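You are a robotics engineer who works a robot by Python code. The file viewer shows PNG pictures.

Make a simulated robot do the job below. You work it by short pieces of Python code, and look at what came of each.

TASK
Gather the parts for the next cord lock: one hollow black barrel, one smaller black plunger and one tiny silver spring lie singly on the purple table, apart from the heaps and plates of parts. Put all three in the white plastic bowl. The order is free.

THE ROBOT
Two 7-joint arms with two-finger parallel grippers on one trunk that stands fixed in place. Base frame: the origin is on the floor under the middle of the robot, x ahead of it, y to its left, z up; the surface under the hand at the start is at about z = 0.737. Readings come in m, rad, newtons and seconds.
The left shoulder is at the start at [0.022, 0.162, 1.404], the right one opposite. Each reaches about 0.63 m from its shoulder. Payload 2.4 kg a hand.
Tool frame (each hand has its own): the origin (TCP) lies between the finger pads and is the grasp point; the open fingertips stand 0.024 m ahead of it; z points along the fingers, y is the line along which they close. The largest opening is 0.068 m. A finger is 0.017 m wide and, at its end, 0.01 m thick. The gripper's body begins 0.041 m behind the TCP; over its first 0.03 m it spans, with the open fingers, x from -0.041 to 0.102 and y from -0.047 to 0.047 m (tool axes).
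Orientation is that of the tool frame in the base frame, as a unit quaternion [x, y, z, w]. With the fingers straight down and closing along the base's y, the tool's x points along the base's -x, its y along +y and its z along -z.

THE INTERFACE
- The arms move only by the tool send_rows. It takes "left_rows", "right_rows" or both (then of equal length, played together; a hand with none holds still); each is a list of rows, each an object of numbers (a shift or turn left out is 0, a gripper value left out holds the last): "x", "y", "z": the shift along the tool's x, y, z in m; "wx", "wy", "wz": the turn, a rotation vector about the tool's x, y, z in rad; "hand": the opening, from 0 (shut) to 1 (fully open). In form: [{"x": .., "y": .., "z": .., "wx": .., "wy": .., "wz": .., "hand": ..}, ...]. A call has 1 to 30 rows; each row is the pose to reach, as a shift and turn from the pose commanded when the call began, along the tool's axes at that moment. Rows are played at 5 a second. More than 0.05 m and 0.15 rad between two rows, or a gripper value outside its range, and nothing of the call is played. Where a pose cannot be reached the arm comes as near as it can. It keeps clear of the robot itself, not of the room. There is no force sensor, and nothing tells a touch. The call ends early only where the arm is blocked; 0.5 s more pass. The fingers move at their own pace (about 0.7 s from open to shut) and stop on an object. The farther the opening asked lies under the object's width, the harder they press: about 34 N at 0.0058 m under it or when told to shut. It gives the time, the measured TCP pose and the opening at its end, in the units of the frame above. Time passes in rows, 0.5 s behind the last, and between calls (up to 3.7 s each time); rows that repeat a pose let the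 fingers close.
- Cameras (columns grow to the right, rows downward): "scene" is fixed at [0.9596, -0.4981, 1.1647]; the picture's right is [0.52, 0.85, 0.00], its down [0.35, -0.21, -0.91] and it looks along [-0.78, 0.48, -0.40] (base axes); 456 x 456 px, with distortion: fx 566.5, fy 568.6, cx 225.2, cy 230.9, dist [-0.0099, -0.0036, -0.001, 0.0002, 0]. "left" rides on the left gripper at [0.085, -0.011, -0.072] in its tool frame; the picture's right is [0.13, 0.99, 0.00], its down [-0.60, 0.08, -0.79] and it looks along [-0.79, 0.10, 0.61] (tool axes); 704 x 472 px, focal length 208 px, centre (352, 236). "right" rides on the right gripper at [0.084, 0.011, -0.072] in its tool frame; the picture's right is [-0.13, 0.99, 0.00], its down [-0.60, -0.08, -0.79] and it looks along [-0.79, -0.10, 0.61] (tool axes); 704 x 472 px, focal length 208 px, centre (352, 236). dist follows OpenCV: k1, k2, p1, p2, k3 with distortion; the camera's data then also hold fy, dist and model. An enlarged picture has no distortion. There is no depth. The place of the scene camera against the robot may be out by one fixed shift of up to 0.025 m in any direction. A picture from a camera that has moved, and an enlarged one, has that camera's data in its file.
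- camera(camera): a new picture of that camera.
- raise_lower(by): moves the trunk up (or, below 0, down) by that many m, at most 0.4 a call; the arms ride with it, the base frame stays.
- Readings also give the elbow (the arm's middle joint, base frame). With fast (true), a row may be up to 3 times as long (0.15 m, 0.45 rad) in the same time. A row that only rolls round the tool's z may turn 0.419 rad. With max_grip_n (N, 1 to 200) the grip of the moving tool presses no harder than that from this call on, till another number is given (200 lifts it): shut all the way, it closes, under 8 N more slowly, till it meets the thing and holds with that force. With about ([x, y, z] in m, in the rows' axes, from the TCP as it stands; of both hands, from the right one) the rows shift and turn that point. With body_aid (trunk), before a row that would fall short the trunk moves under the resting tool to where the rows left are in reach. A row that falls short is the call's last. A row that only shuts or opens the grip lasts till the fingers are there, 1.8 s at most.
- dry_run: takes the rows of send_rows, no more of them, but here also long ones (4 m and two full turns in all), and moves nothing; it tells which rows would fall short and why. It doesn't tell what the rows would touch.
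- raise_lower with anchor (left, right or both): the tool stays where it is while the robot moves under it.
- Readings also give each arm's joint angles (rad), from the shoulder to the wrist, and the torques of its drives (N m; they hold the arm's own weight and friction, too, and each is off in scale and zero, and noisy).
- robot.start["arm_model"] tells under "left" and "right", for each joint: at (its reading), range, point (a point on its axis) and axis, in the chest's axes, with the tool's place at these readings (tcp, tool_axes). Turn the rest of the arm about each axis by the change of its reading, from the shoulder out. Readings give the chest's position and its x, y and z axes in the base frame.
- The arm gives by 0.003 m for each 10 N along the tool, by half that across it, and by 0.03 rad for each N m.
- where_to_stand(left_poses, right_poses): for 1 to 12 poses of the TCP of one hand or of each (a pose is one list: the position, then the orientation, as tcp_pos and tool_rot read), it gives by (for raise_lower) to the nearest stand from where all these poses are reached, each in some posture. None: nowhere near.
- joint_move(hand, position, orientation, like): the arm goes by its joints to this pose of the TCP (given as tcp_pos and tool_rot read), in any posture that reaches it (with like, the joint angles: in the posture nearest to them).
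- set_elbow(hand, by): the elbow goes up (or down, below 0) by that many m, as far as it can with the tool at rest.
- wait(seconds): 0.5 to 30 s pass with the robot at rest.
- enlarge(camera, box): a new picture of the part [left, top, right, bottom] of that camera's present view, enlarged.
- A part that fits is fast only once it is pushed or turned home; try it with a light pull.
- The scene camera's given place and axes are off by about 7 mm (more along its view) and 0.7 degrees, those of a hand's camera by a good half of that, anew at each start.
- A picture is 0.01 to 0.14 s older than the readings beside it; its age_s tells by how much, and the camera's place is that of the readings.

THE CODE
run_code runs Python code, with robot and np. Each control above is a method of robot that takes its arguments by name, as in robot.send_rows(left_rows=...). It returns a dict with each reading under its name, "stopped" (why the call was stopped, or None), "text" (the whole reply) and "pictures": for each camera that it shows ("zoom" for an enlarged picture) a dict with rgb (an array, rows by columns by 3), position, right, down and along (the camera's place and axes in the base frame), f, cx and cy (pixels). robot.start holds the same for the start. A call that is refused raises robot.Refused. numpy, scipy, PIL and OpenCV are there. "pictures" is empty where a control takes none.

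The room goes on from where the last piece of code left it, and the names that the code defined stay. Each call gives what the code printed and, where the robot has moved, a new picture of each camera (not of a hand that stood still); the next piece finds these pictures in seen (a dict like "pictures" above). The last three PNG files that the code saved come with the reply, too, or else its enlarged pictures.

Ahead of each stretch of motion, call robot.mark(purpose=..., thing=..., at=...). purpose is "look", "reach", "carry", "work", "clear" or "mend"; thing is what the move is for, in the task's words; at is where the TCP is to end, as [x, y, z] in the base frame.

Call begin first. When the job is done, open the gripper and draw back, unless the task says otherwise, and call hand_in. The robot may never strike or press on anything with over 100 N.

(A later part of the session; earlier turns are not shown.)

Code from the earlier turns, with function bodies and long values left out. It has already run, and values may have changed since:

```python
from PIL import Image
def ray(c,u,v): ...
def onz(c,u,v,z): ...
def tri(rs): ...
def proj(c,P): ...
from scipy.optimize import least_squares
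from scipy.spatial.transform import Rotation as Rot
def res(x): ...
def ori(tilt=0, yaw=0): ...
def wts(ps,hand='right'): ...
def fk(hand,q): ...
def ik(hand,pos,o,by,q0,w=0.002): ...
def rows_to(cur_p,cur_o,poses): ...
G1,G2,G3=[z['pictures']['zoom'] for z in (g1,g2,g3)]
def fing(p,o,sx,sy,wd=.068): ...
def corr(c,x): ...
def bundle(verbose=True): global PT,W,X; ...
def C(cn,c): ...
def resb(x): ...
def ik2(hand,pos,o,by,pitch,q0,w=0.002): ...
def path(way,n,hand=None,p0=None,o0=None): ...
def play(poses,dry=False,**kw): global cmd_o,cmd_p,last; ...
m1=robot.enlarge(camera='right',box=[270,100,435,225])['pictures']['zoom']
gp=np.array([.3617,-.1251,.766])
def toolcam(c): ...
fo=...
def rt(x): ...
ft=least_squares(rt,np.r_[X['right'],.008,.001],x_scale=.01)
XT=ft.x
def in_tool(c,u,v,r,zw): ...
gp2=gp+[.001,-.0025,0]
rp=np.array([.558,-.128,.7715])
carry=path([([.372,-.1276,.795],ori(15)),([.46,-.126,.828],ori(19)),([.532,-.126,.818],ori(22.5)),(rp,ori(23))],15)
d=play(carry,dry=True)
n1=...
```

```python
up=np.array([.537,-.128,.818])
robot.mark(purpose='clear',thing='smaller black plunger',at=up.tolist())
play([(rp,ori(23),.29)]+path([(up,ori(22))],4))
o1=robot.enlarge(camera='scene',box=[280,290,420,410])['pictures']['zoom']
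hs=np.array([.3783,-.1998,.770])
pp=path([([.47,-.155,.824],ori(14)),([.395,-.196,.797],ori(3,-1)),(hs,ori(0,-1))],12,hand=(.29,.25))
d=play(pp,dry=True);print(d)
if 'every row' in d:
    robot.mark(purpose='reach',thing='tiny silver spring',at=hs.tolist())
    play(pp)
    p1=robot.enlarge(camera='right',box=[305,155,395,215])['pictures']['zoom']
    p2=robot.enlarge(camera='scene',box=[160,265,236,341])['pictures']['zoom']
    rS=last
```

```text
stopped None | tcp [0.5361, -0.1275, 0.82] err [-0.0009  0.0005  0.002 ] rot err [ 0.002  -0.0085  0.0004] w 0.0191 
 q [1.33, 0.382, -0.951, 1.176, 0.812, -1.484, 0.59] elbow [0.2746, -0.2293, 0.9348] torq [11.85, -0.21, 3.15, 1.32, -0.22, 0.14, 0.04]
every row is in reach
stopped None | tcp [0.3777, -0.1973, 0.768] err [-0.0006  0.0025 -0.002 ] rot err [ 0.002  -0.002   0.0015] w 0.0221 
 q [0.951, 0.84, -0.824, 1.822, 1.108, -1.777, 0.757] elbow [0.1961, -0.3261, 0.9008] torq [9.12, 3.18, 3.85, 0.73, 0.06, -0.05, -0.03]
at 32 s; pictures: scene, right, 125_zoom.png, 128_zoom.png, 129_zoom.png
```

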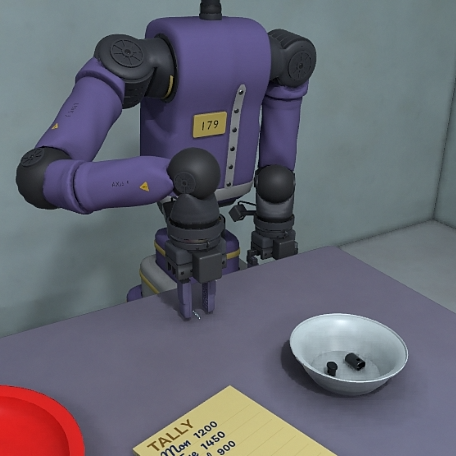

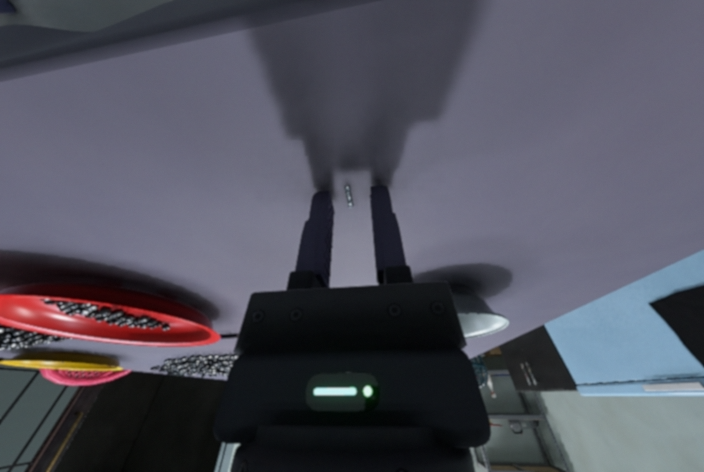

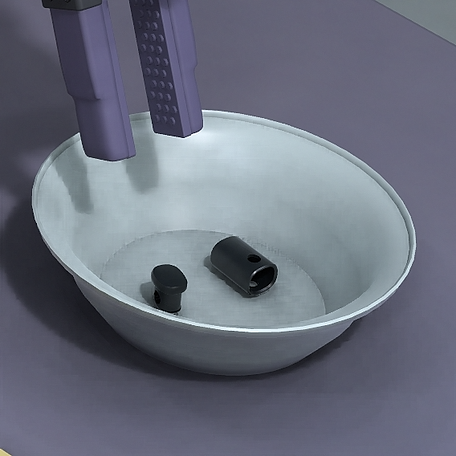

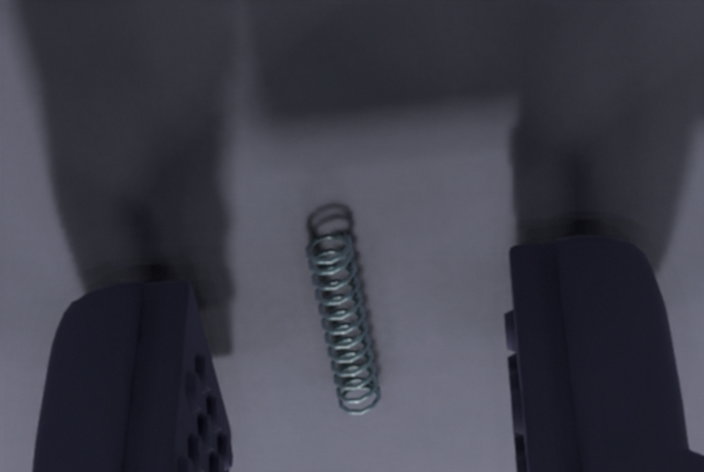

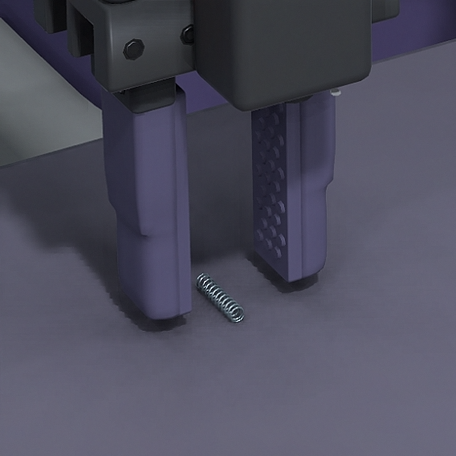

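```python
oS=Rot.from_quat(rS['right_tool_rot']);PS=np.array(rS['right_tcp_pos'])
wS=rS['right_width']
ct=corr(toolcam(p1),XT)
for sx,sy in((1,-1),(1,1),(-1,-1),(-1,1)):
    print(sx,sy,proj(ct,[sx*XT[6],sy*(wS/2+XT[7]),.024]),proj(C('scene',p2),PS+oS.apply([sx*XT[6],sy*(wS/2+XT[7]),.024])))
# scene camera re-centred on the fingertip corners in this very picture
cs2=C('scene',p2)
tips=[((-1,-1),(191,311)),((1,1),(254,252)),((-1,1),(289,281))]
sh=np.mean([np.array(uv)-proj(cs2,PS+oS.apply([s[0]*XT[6],s[1]*(wS/2+XT[7]),.024])) for s,uv in tips],0);print('shift',sh)
def ray_tool(c,u,v):
    p,d=ray(c,u,v);return oS.inv().apply(p-PS),oS.inv().apply(d)
for nm,a,b in(('a',(331,246),(203,281)),('b',(359,402),(238,315))):
    P,e=tri([ray(ct,*a),ray_tool(cs2,*(np.array(b)-sh))]);print(nm,'tool',P,e,'world',PS+oS.apply(P),' scene only',onz(cs2,*b,.740))
print('dia',np.linalg.norm(in_tool(p1,306,246,rS,.74)[0]-in_tool(p1,356,243,rS,.74)[0]))
print(p1['position'],PS+oS.apply([.084,.011,-.072]))
```

```text
1 -1 [190.07 281.38] [163.0091 277.7753]
1 1 [510.3969 247.6798] [257.8548 249.4851]
-1 -1 [231.1878 434.1348] [196.3392 312.1385]
-1 1 [521.4019 406.2174] [292.308  282.8655]
shift [-4.1673 -0.163 ]
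a tool [ 0.0071 -0.0015  0.0276] [0.0, 0.0] world [ 0.3706 -0.1986  0.7404]  scene only [ 0.3695 -0.1992  0.74  ]
b tool [-0.0092 -0.0014  0.0275] [0.0, 0.0] world [ 0.387  -0.1988  0.7405]  scene only [ 0.3857 -0.1991  0.74  ]
dia 0.003810739399358981
[ 0.292  -0.1868  0.8402] [ 0.2937 -0.1851  0.8399]
at 32 s; pictures: none, as the robot has not moved
```

```python
gs=np.array([.3786,-.1993,.7627])
robot.mark(purpose='reach',thing='tiny silver spring',at=gs.tolist())
pp=[(p,o,.18) for p,o,h in path([(gs,ori(0,-1))],3)]
play(pp);rS=last
p1=robot.enlarge(camera='right',box=[315,170,387,218])['pictures']['zoom']
p2=robot.enlarge(camera='scene',box=[160,265,236,341])['pictures']['zoom']
```

```text
stopped None | tcp [0.3799, -0.1993, 0.7646] err [0.0013 0.     0.0019] rot err [0.     0.     0.0015] w 0.0121 
 q [0.949, 0.831, -0.829, 1.791, 1.1, -1.765, 0.737] elbow [0.197, -0.3241, 0.9004] torq [6.38, 3.64, 2.75, 0.48, -0.26, 0.15, 0.02]
at 33 s; pictures: scene, right, 132_zoom.png, 133_zoom.png
```

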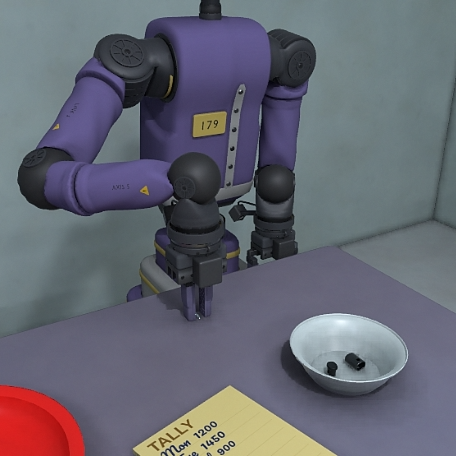

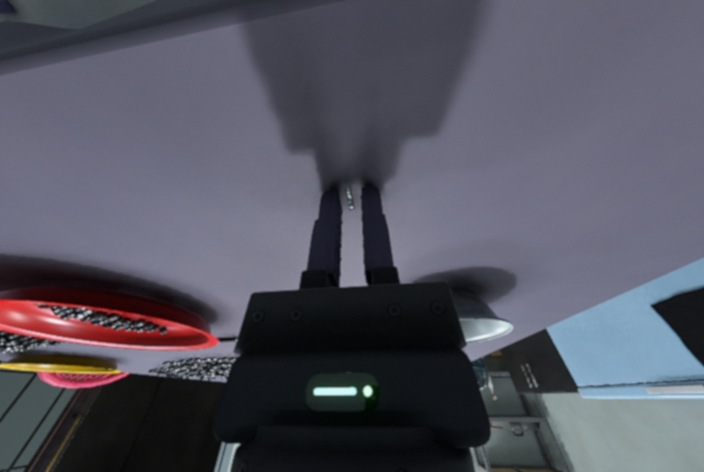

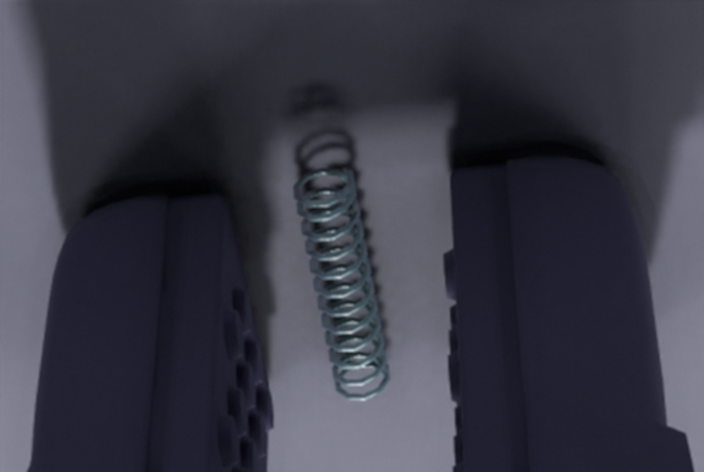

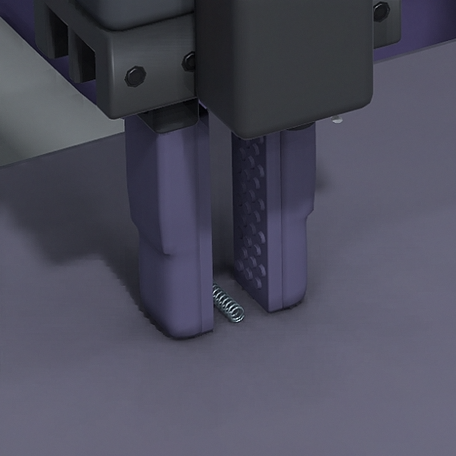

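```python
oS=Rot.from_quat(rS['right_tool_rot']);PS=np.array(rS['right_tcp_pos']);wS=rS['right_width']
ct=corr(toolcam(p1),XT);cs2=C('scene',p2)
for sx,sy in((1,-1),(1,1),(-1,-1),(-1,1)):
    print(sx,sy,proj(ct,[sx*XT[6],sy*(wS/2+XT[7]),.024]),proj(cs2,PS+oS.apply([sx*XT[6],sy*(wS/2+XT[7]),.024])))
tips=[((-1,-1),(213,328)),((1,1),(235,279)),((-1,1),(269,312))]
sh=np.mean([np.array(uv)-proj(cs2,PS+oS.apply([s[0]*XT[6],s[1]*(wS/2+XT[7]),.024])) for s,uv in tips],0);print('shift',sh)
for nm,a,b in(('a',(325,184),(203,281)),('b',(362,382),(238,315))):
    P,e=tri([ray(ct,*a),ray_tool(cs2,*(np.array(b)-sh))]);print(nm,'tool',P,e,'world',PS+oS.apply(P))
im=Image.fromarray(p2['rgb']).crop((130,250,330,360)).resize((1000,550),Image.BICUBIC);im=Image.fromarray(np.clip(np.array(im)*1.8,0,255).astype('uint8'));im.save('tips.png')
```

```text
1 -1 [222.596 196.11 ] [179.7895 291.725 ]
1 1 [455.1681 171.6421] [235.0043 275.2041]
-1 -1 [266.3208 388.5319] [213.365  326.4058]
-1 1 [477.0318 368.2623] [269.2338 309.3068]
shift [-0.2011  2.6945]
a tool [ 0.009  -0.0007  0.023 ] [0.0, 0.0] world [ 0.3709 -0.1998  0.7416]
b tool [-0.0073 -0.0005  0.0229] [0.0, 0.0] world [ 0.3871 -0.1999  0.7417]
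at 33 s; pictures: tips.png
```

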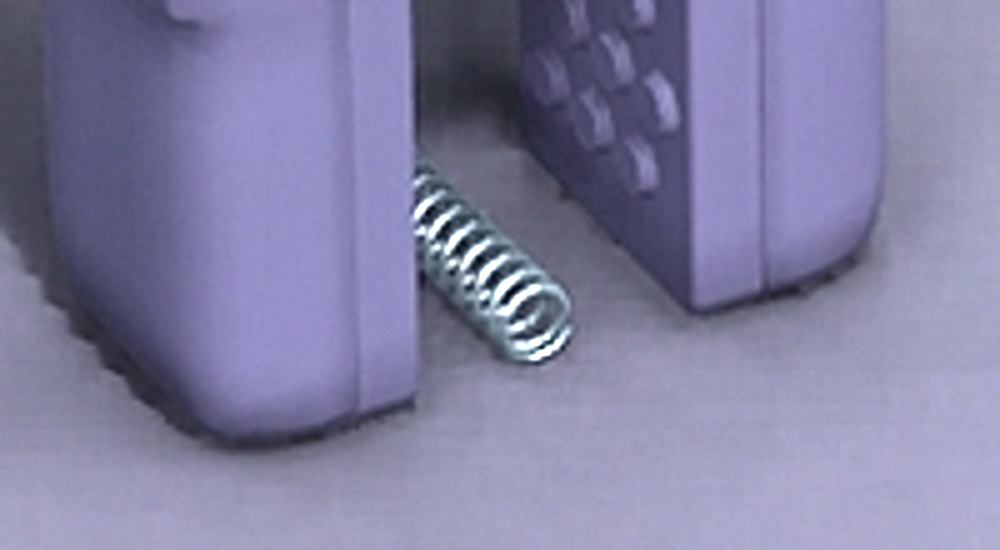

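```python
gs2=gs+[0,-.0004,-.0006]
robot.mark(purpose='reach',thing='tiny silver spring',at=gs2.tolist())
play([(gs2,ori(0,-1),.12),(gs2,ori(0,-1),.025)],max_grip_n=10)
p1=robot.enlarge(camera='right',box=[315,170,387,218])['pictures']['zoom']
p2=robot.enlarge(camera='scene',box=[160,265,236,341])['pictures']['zoom']
```

```text
stopped None | tcp [0.3799, -0.1994, 0.7646] err [0.0013 0.0003 0.0025] rot err [-0.002  -0.002   0.0015] w 0.0032 
 q [0.948, 0.833, -0.831, 1.801, 1.096, -1.765, 0.744] elbow [0.1955, -0.3274, 0.9007] torq [5.39, 3.47, 2.18, 0.72, 0.19, -0.02, 0.04]
at 34 s; pictures: scene, right, 136_zoom.png, 137_zoom.png
```

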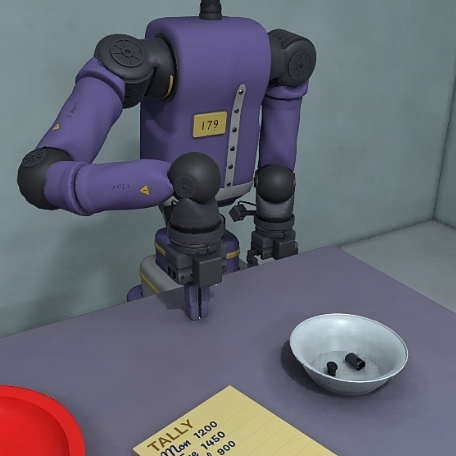

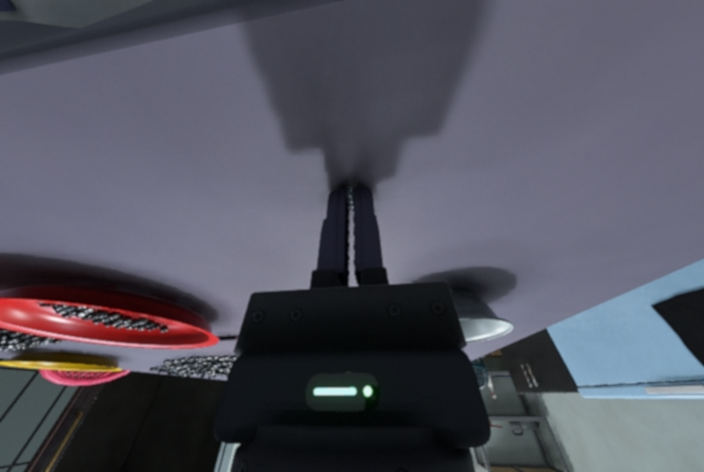

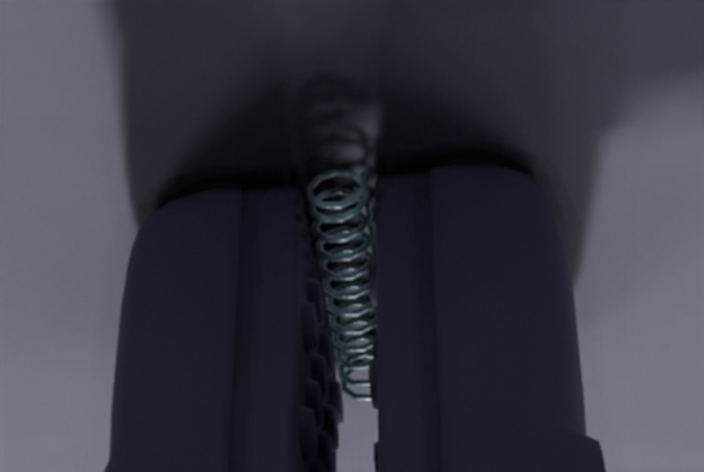

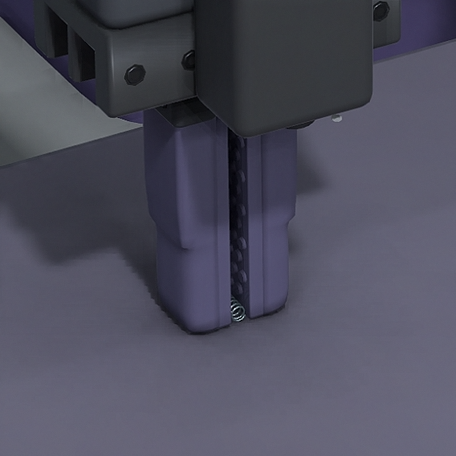

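```python
rs_=np.array([.542,-.112,.7715])
carry=path([([.382,-.197,.792],ori(1,-1)),([.455,-.15,.828],ori(10)),([.523,-.115,.818],ori(16.5)),(rs_,ori(17))],15)
d=play(carry,dry=True);print(d)
if 'every row' in d:
    robot.mark(purpose='carry',thing='tiny silver spring',at=rs_.tolist())
    play(carry)
    n1=robot.enlarge(camera='right',box=[305,165,395,225])['pictures']['zoom']
    n4=robot.enlarge(camera='scene',box=[295,310,385,400])['pictures']['zoom']
```

```text
every row is in reach
stopped None | tcp [0.5411, -0.1092, 0.7751] err [-0.0009  0.0028  0.0036] rot err [ 0.0003 -0.0004 -0.002 ] w 0.0032 
 q [1.34, 0.243, -1.014, 0.883, 0.84, -1.388, 0.518] elbow [0.2866, -0.196, 0.9304] torq [12.96, 0.42, 2.67, 1.29, -0.12, 0.17, 0.01]
at 38 s; pictures: scene, right, 141_zoom.png, 142_zoom.png
```

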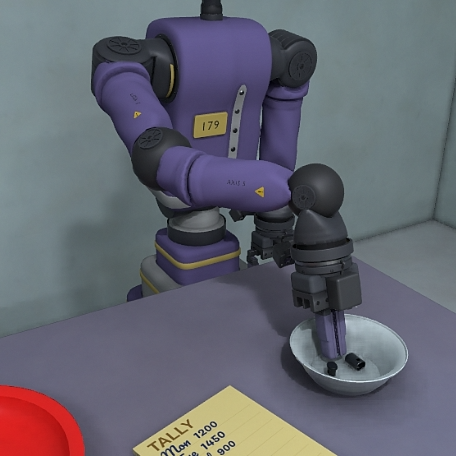

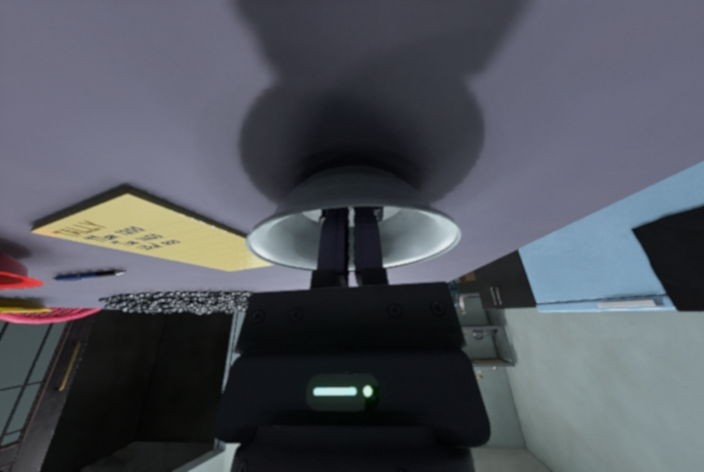

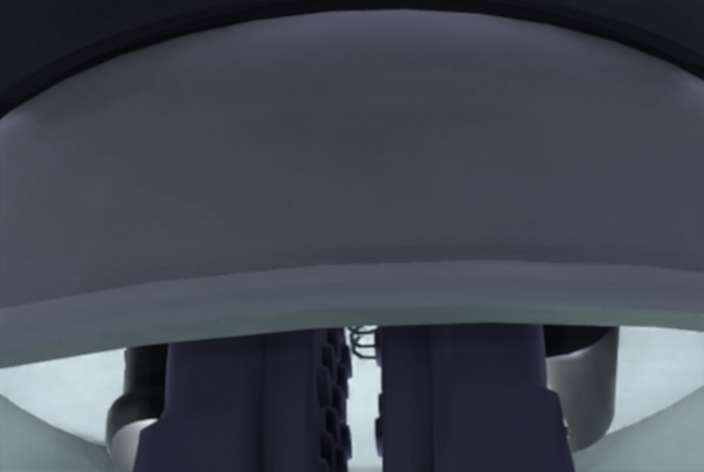

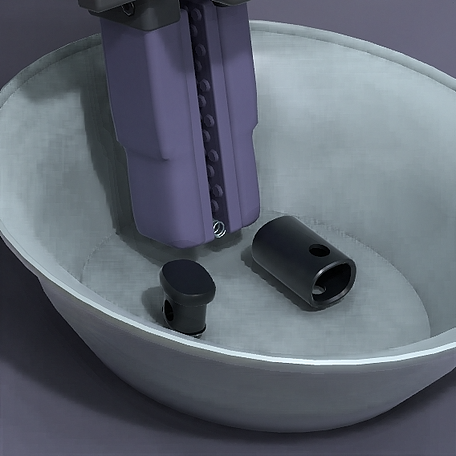

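```python
rs2=rs_+[0,0,-.0015]
end=np.array([.44,-.16,.85])
robot.mark(purpose='clear',thing='tiny silver spring',at=end.tolist())
back=path([([.527,-.112,.815],ori(17)),(end,ori(17))],10)
hands=[None]*5+[.35,.6,.85,1,1]
pp=[(rs2,ori(17),None),(rs2,ori(17),.17)]
back=path([([.527,-.112,.815],ori(17)),(end,ori(17))],10,p0=rs2,o0=ori(17))
pp+=[(p,o,h) for (p,o,_),h in zip(back,hands)]
for p,o,h in pp: print(p,h)
d=play(pp,dry=True);print(d)
if 'every row' in d:
    play(pp)
    n4=robot.enlarge(camera='scene',box=[285,295,415,405])['pictures']['zoom']
    n5=robot.enlarge(camera='scene',box=[305,322,381,398])['pictures']['zoom']
```

```text
[ 0.542 -0.112  0.77 ] None
[ 0.542 -0.112  0.77 ] 0.17
[ 0.5404 -0.112   0.7793] None
[ 0.537  -0.112   0.7934] None
[ 0.5311 -0.112   0.8085] None
[ 0.5228 -0.1124  0.8196] None
[ 0.5111 -0.1164  0.8295] None
[ 0.4963 -0.1241  0.838 ] 0.35
[ 0.4798 -0.1341  0.8444] 0.6
[ 0.4634 -0.1447  0.8481] 0.85
[ 0.4494 -0.1539  0.8497] 1
[ 0.44 -0.16  0.85] 1
every row is in reach
stopped None | tcp [0.4396, -0.1592, 0.849] err [-0.0004  0.0008 -0.001 ] rot err [ 0.0026 -0.0004 -0.0037] w 0.0679 
 q [1.204, 0.7, -0.843, 1.808, 0.997, -1.794, 0.81] elbow [0.2372, -0.3, 0.9262] torq [9.61, 1.1, 3.78, 0.75, -0.19, 0.15, 0.01]
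at 42 s; pictures: scene, right, 146_zoom.png, 147_zoom.png
```

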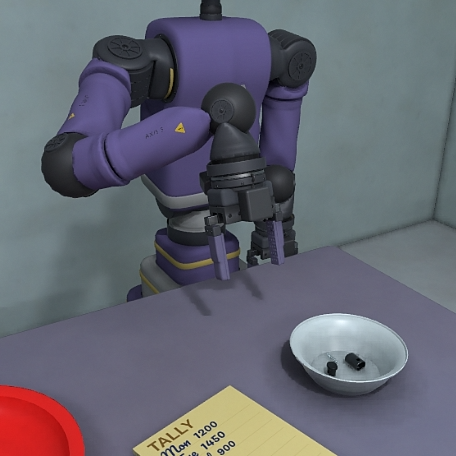

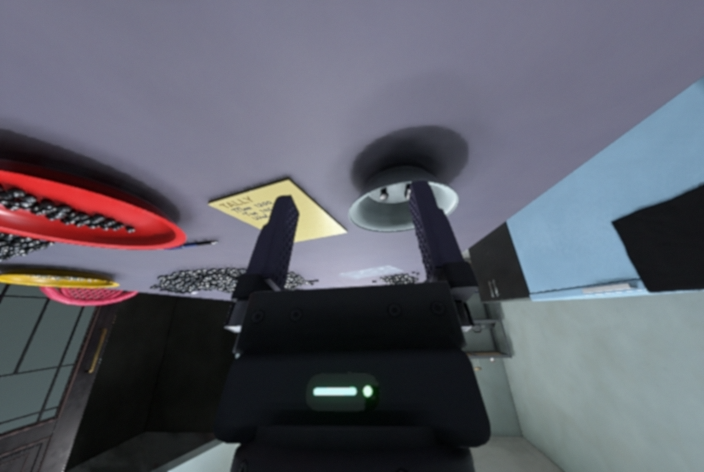

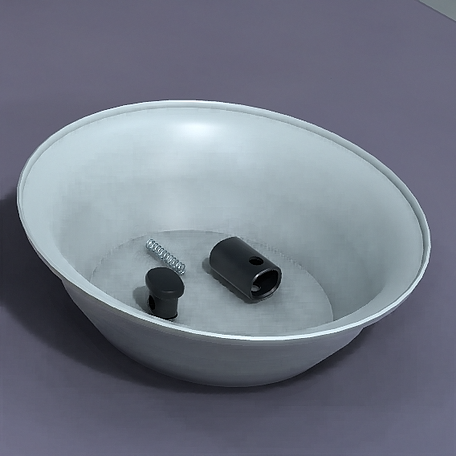

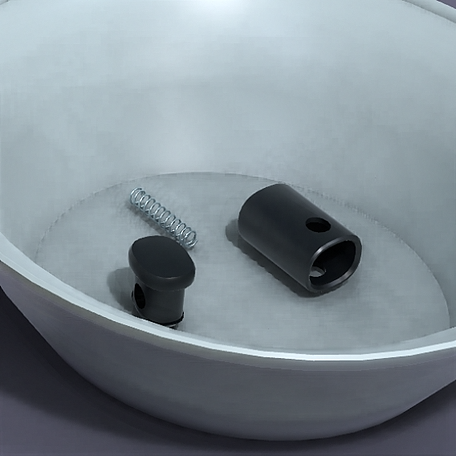

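Request:
hand_in()

```text
Handed in.
```

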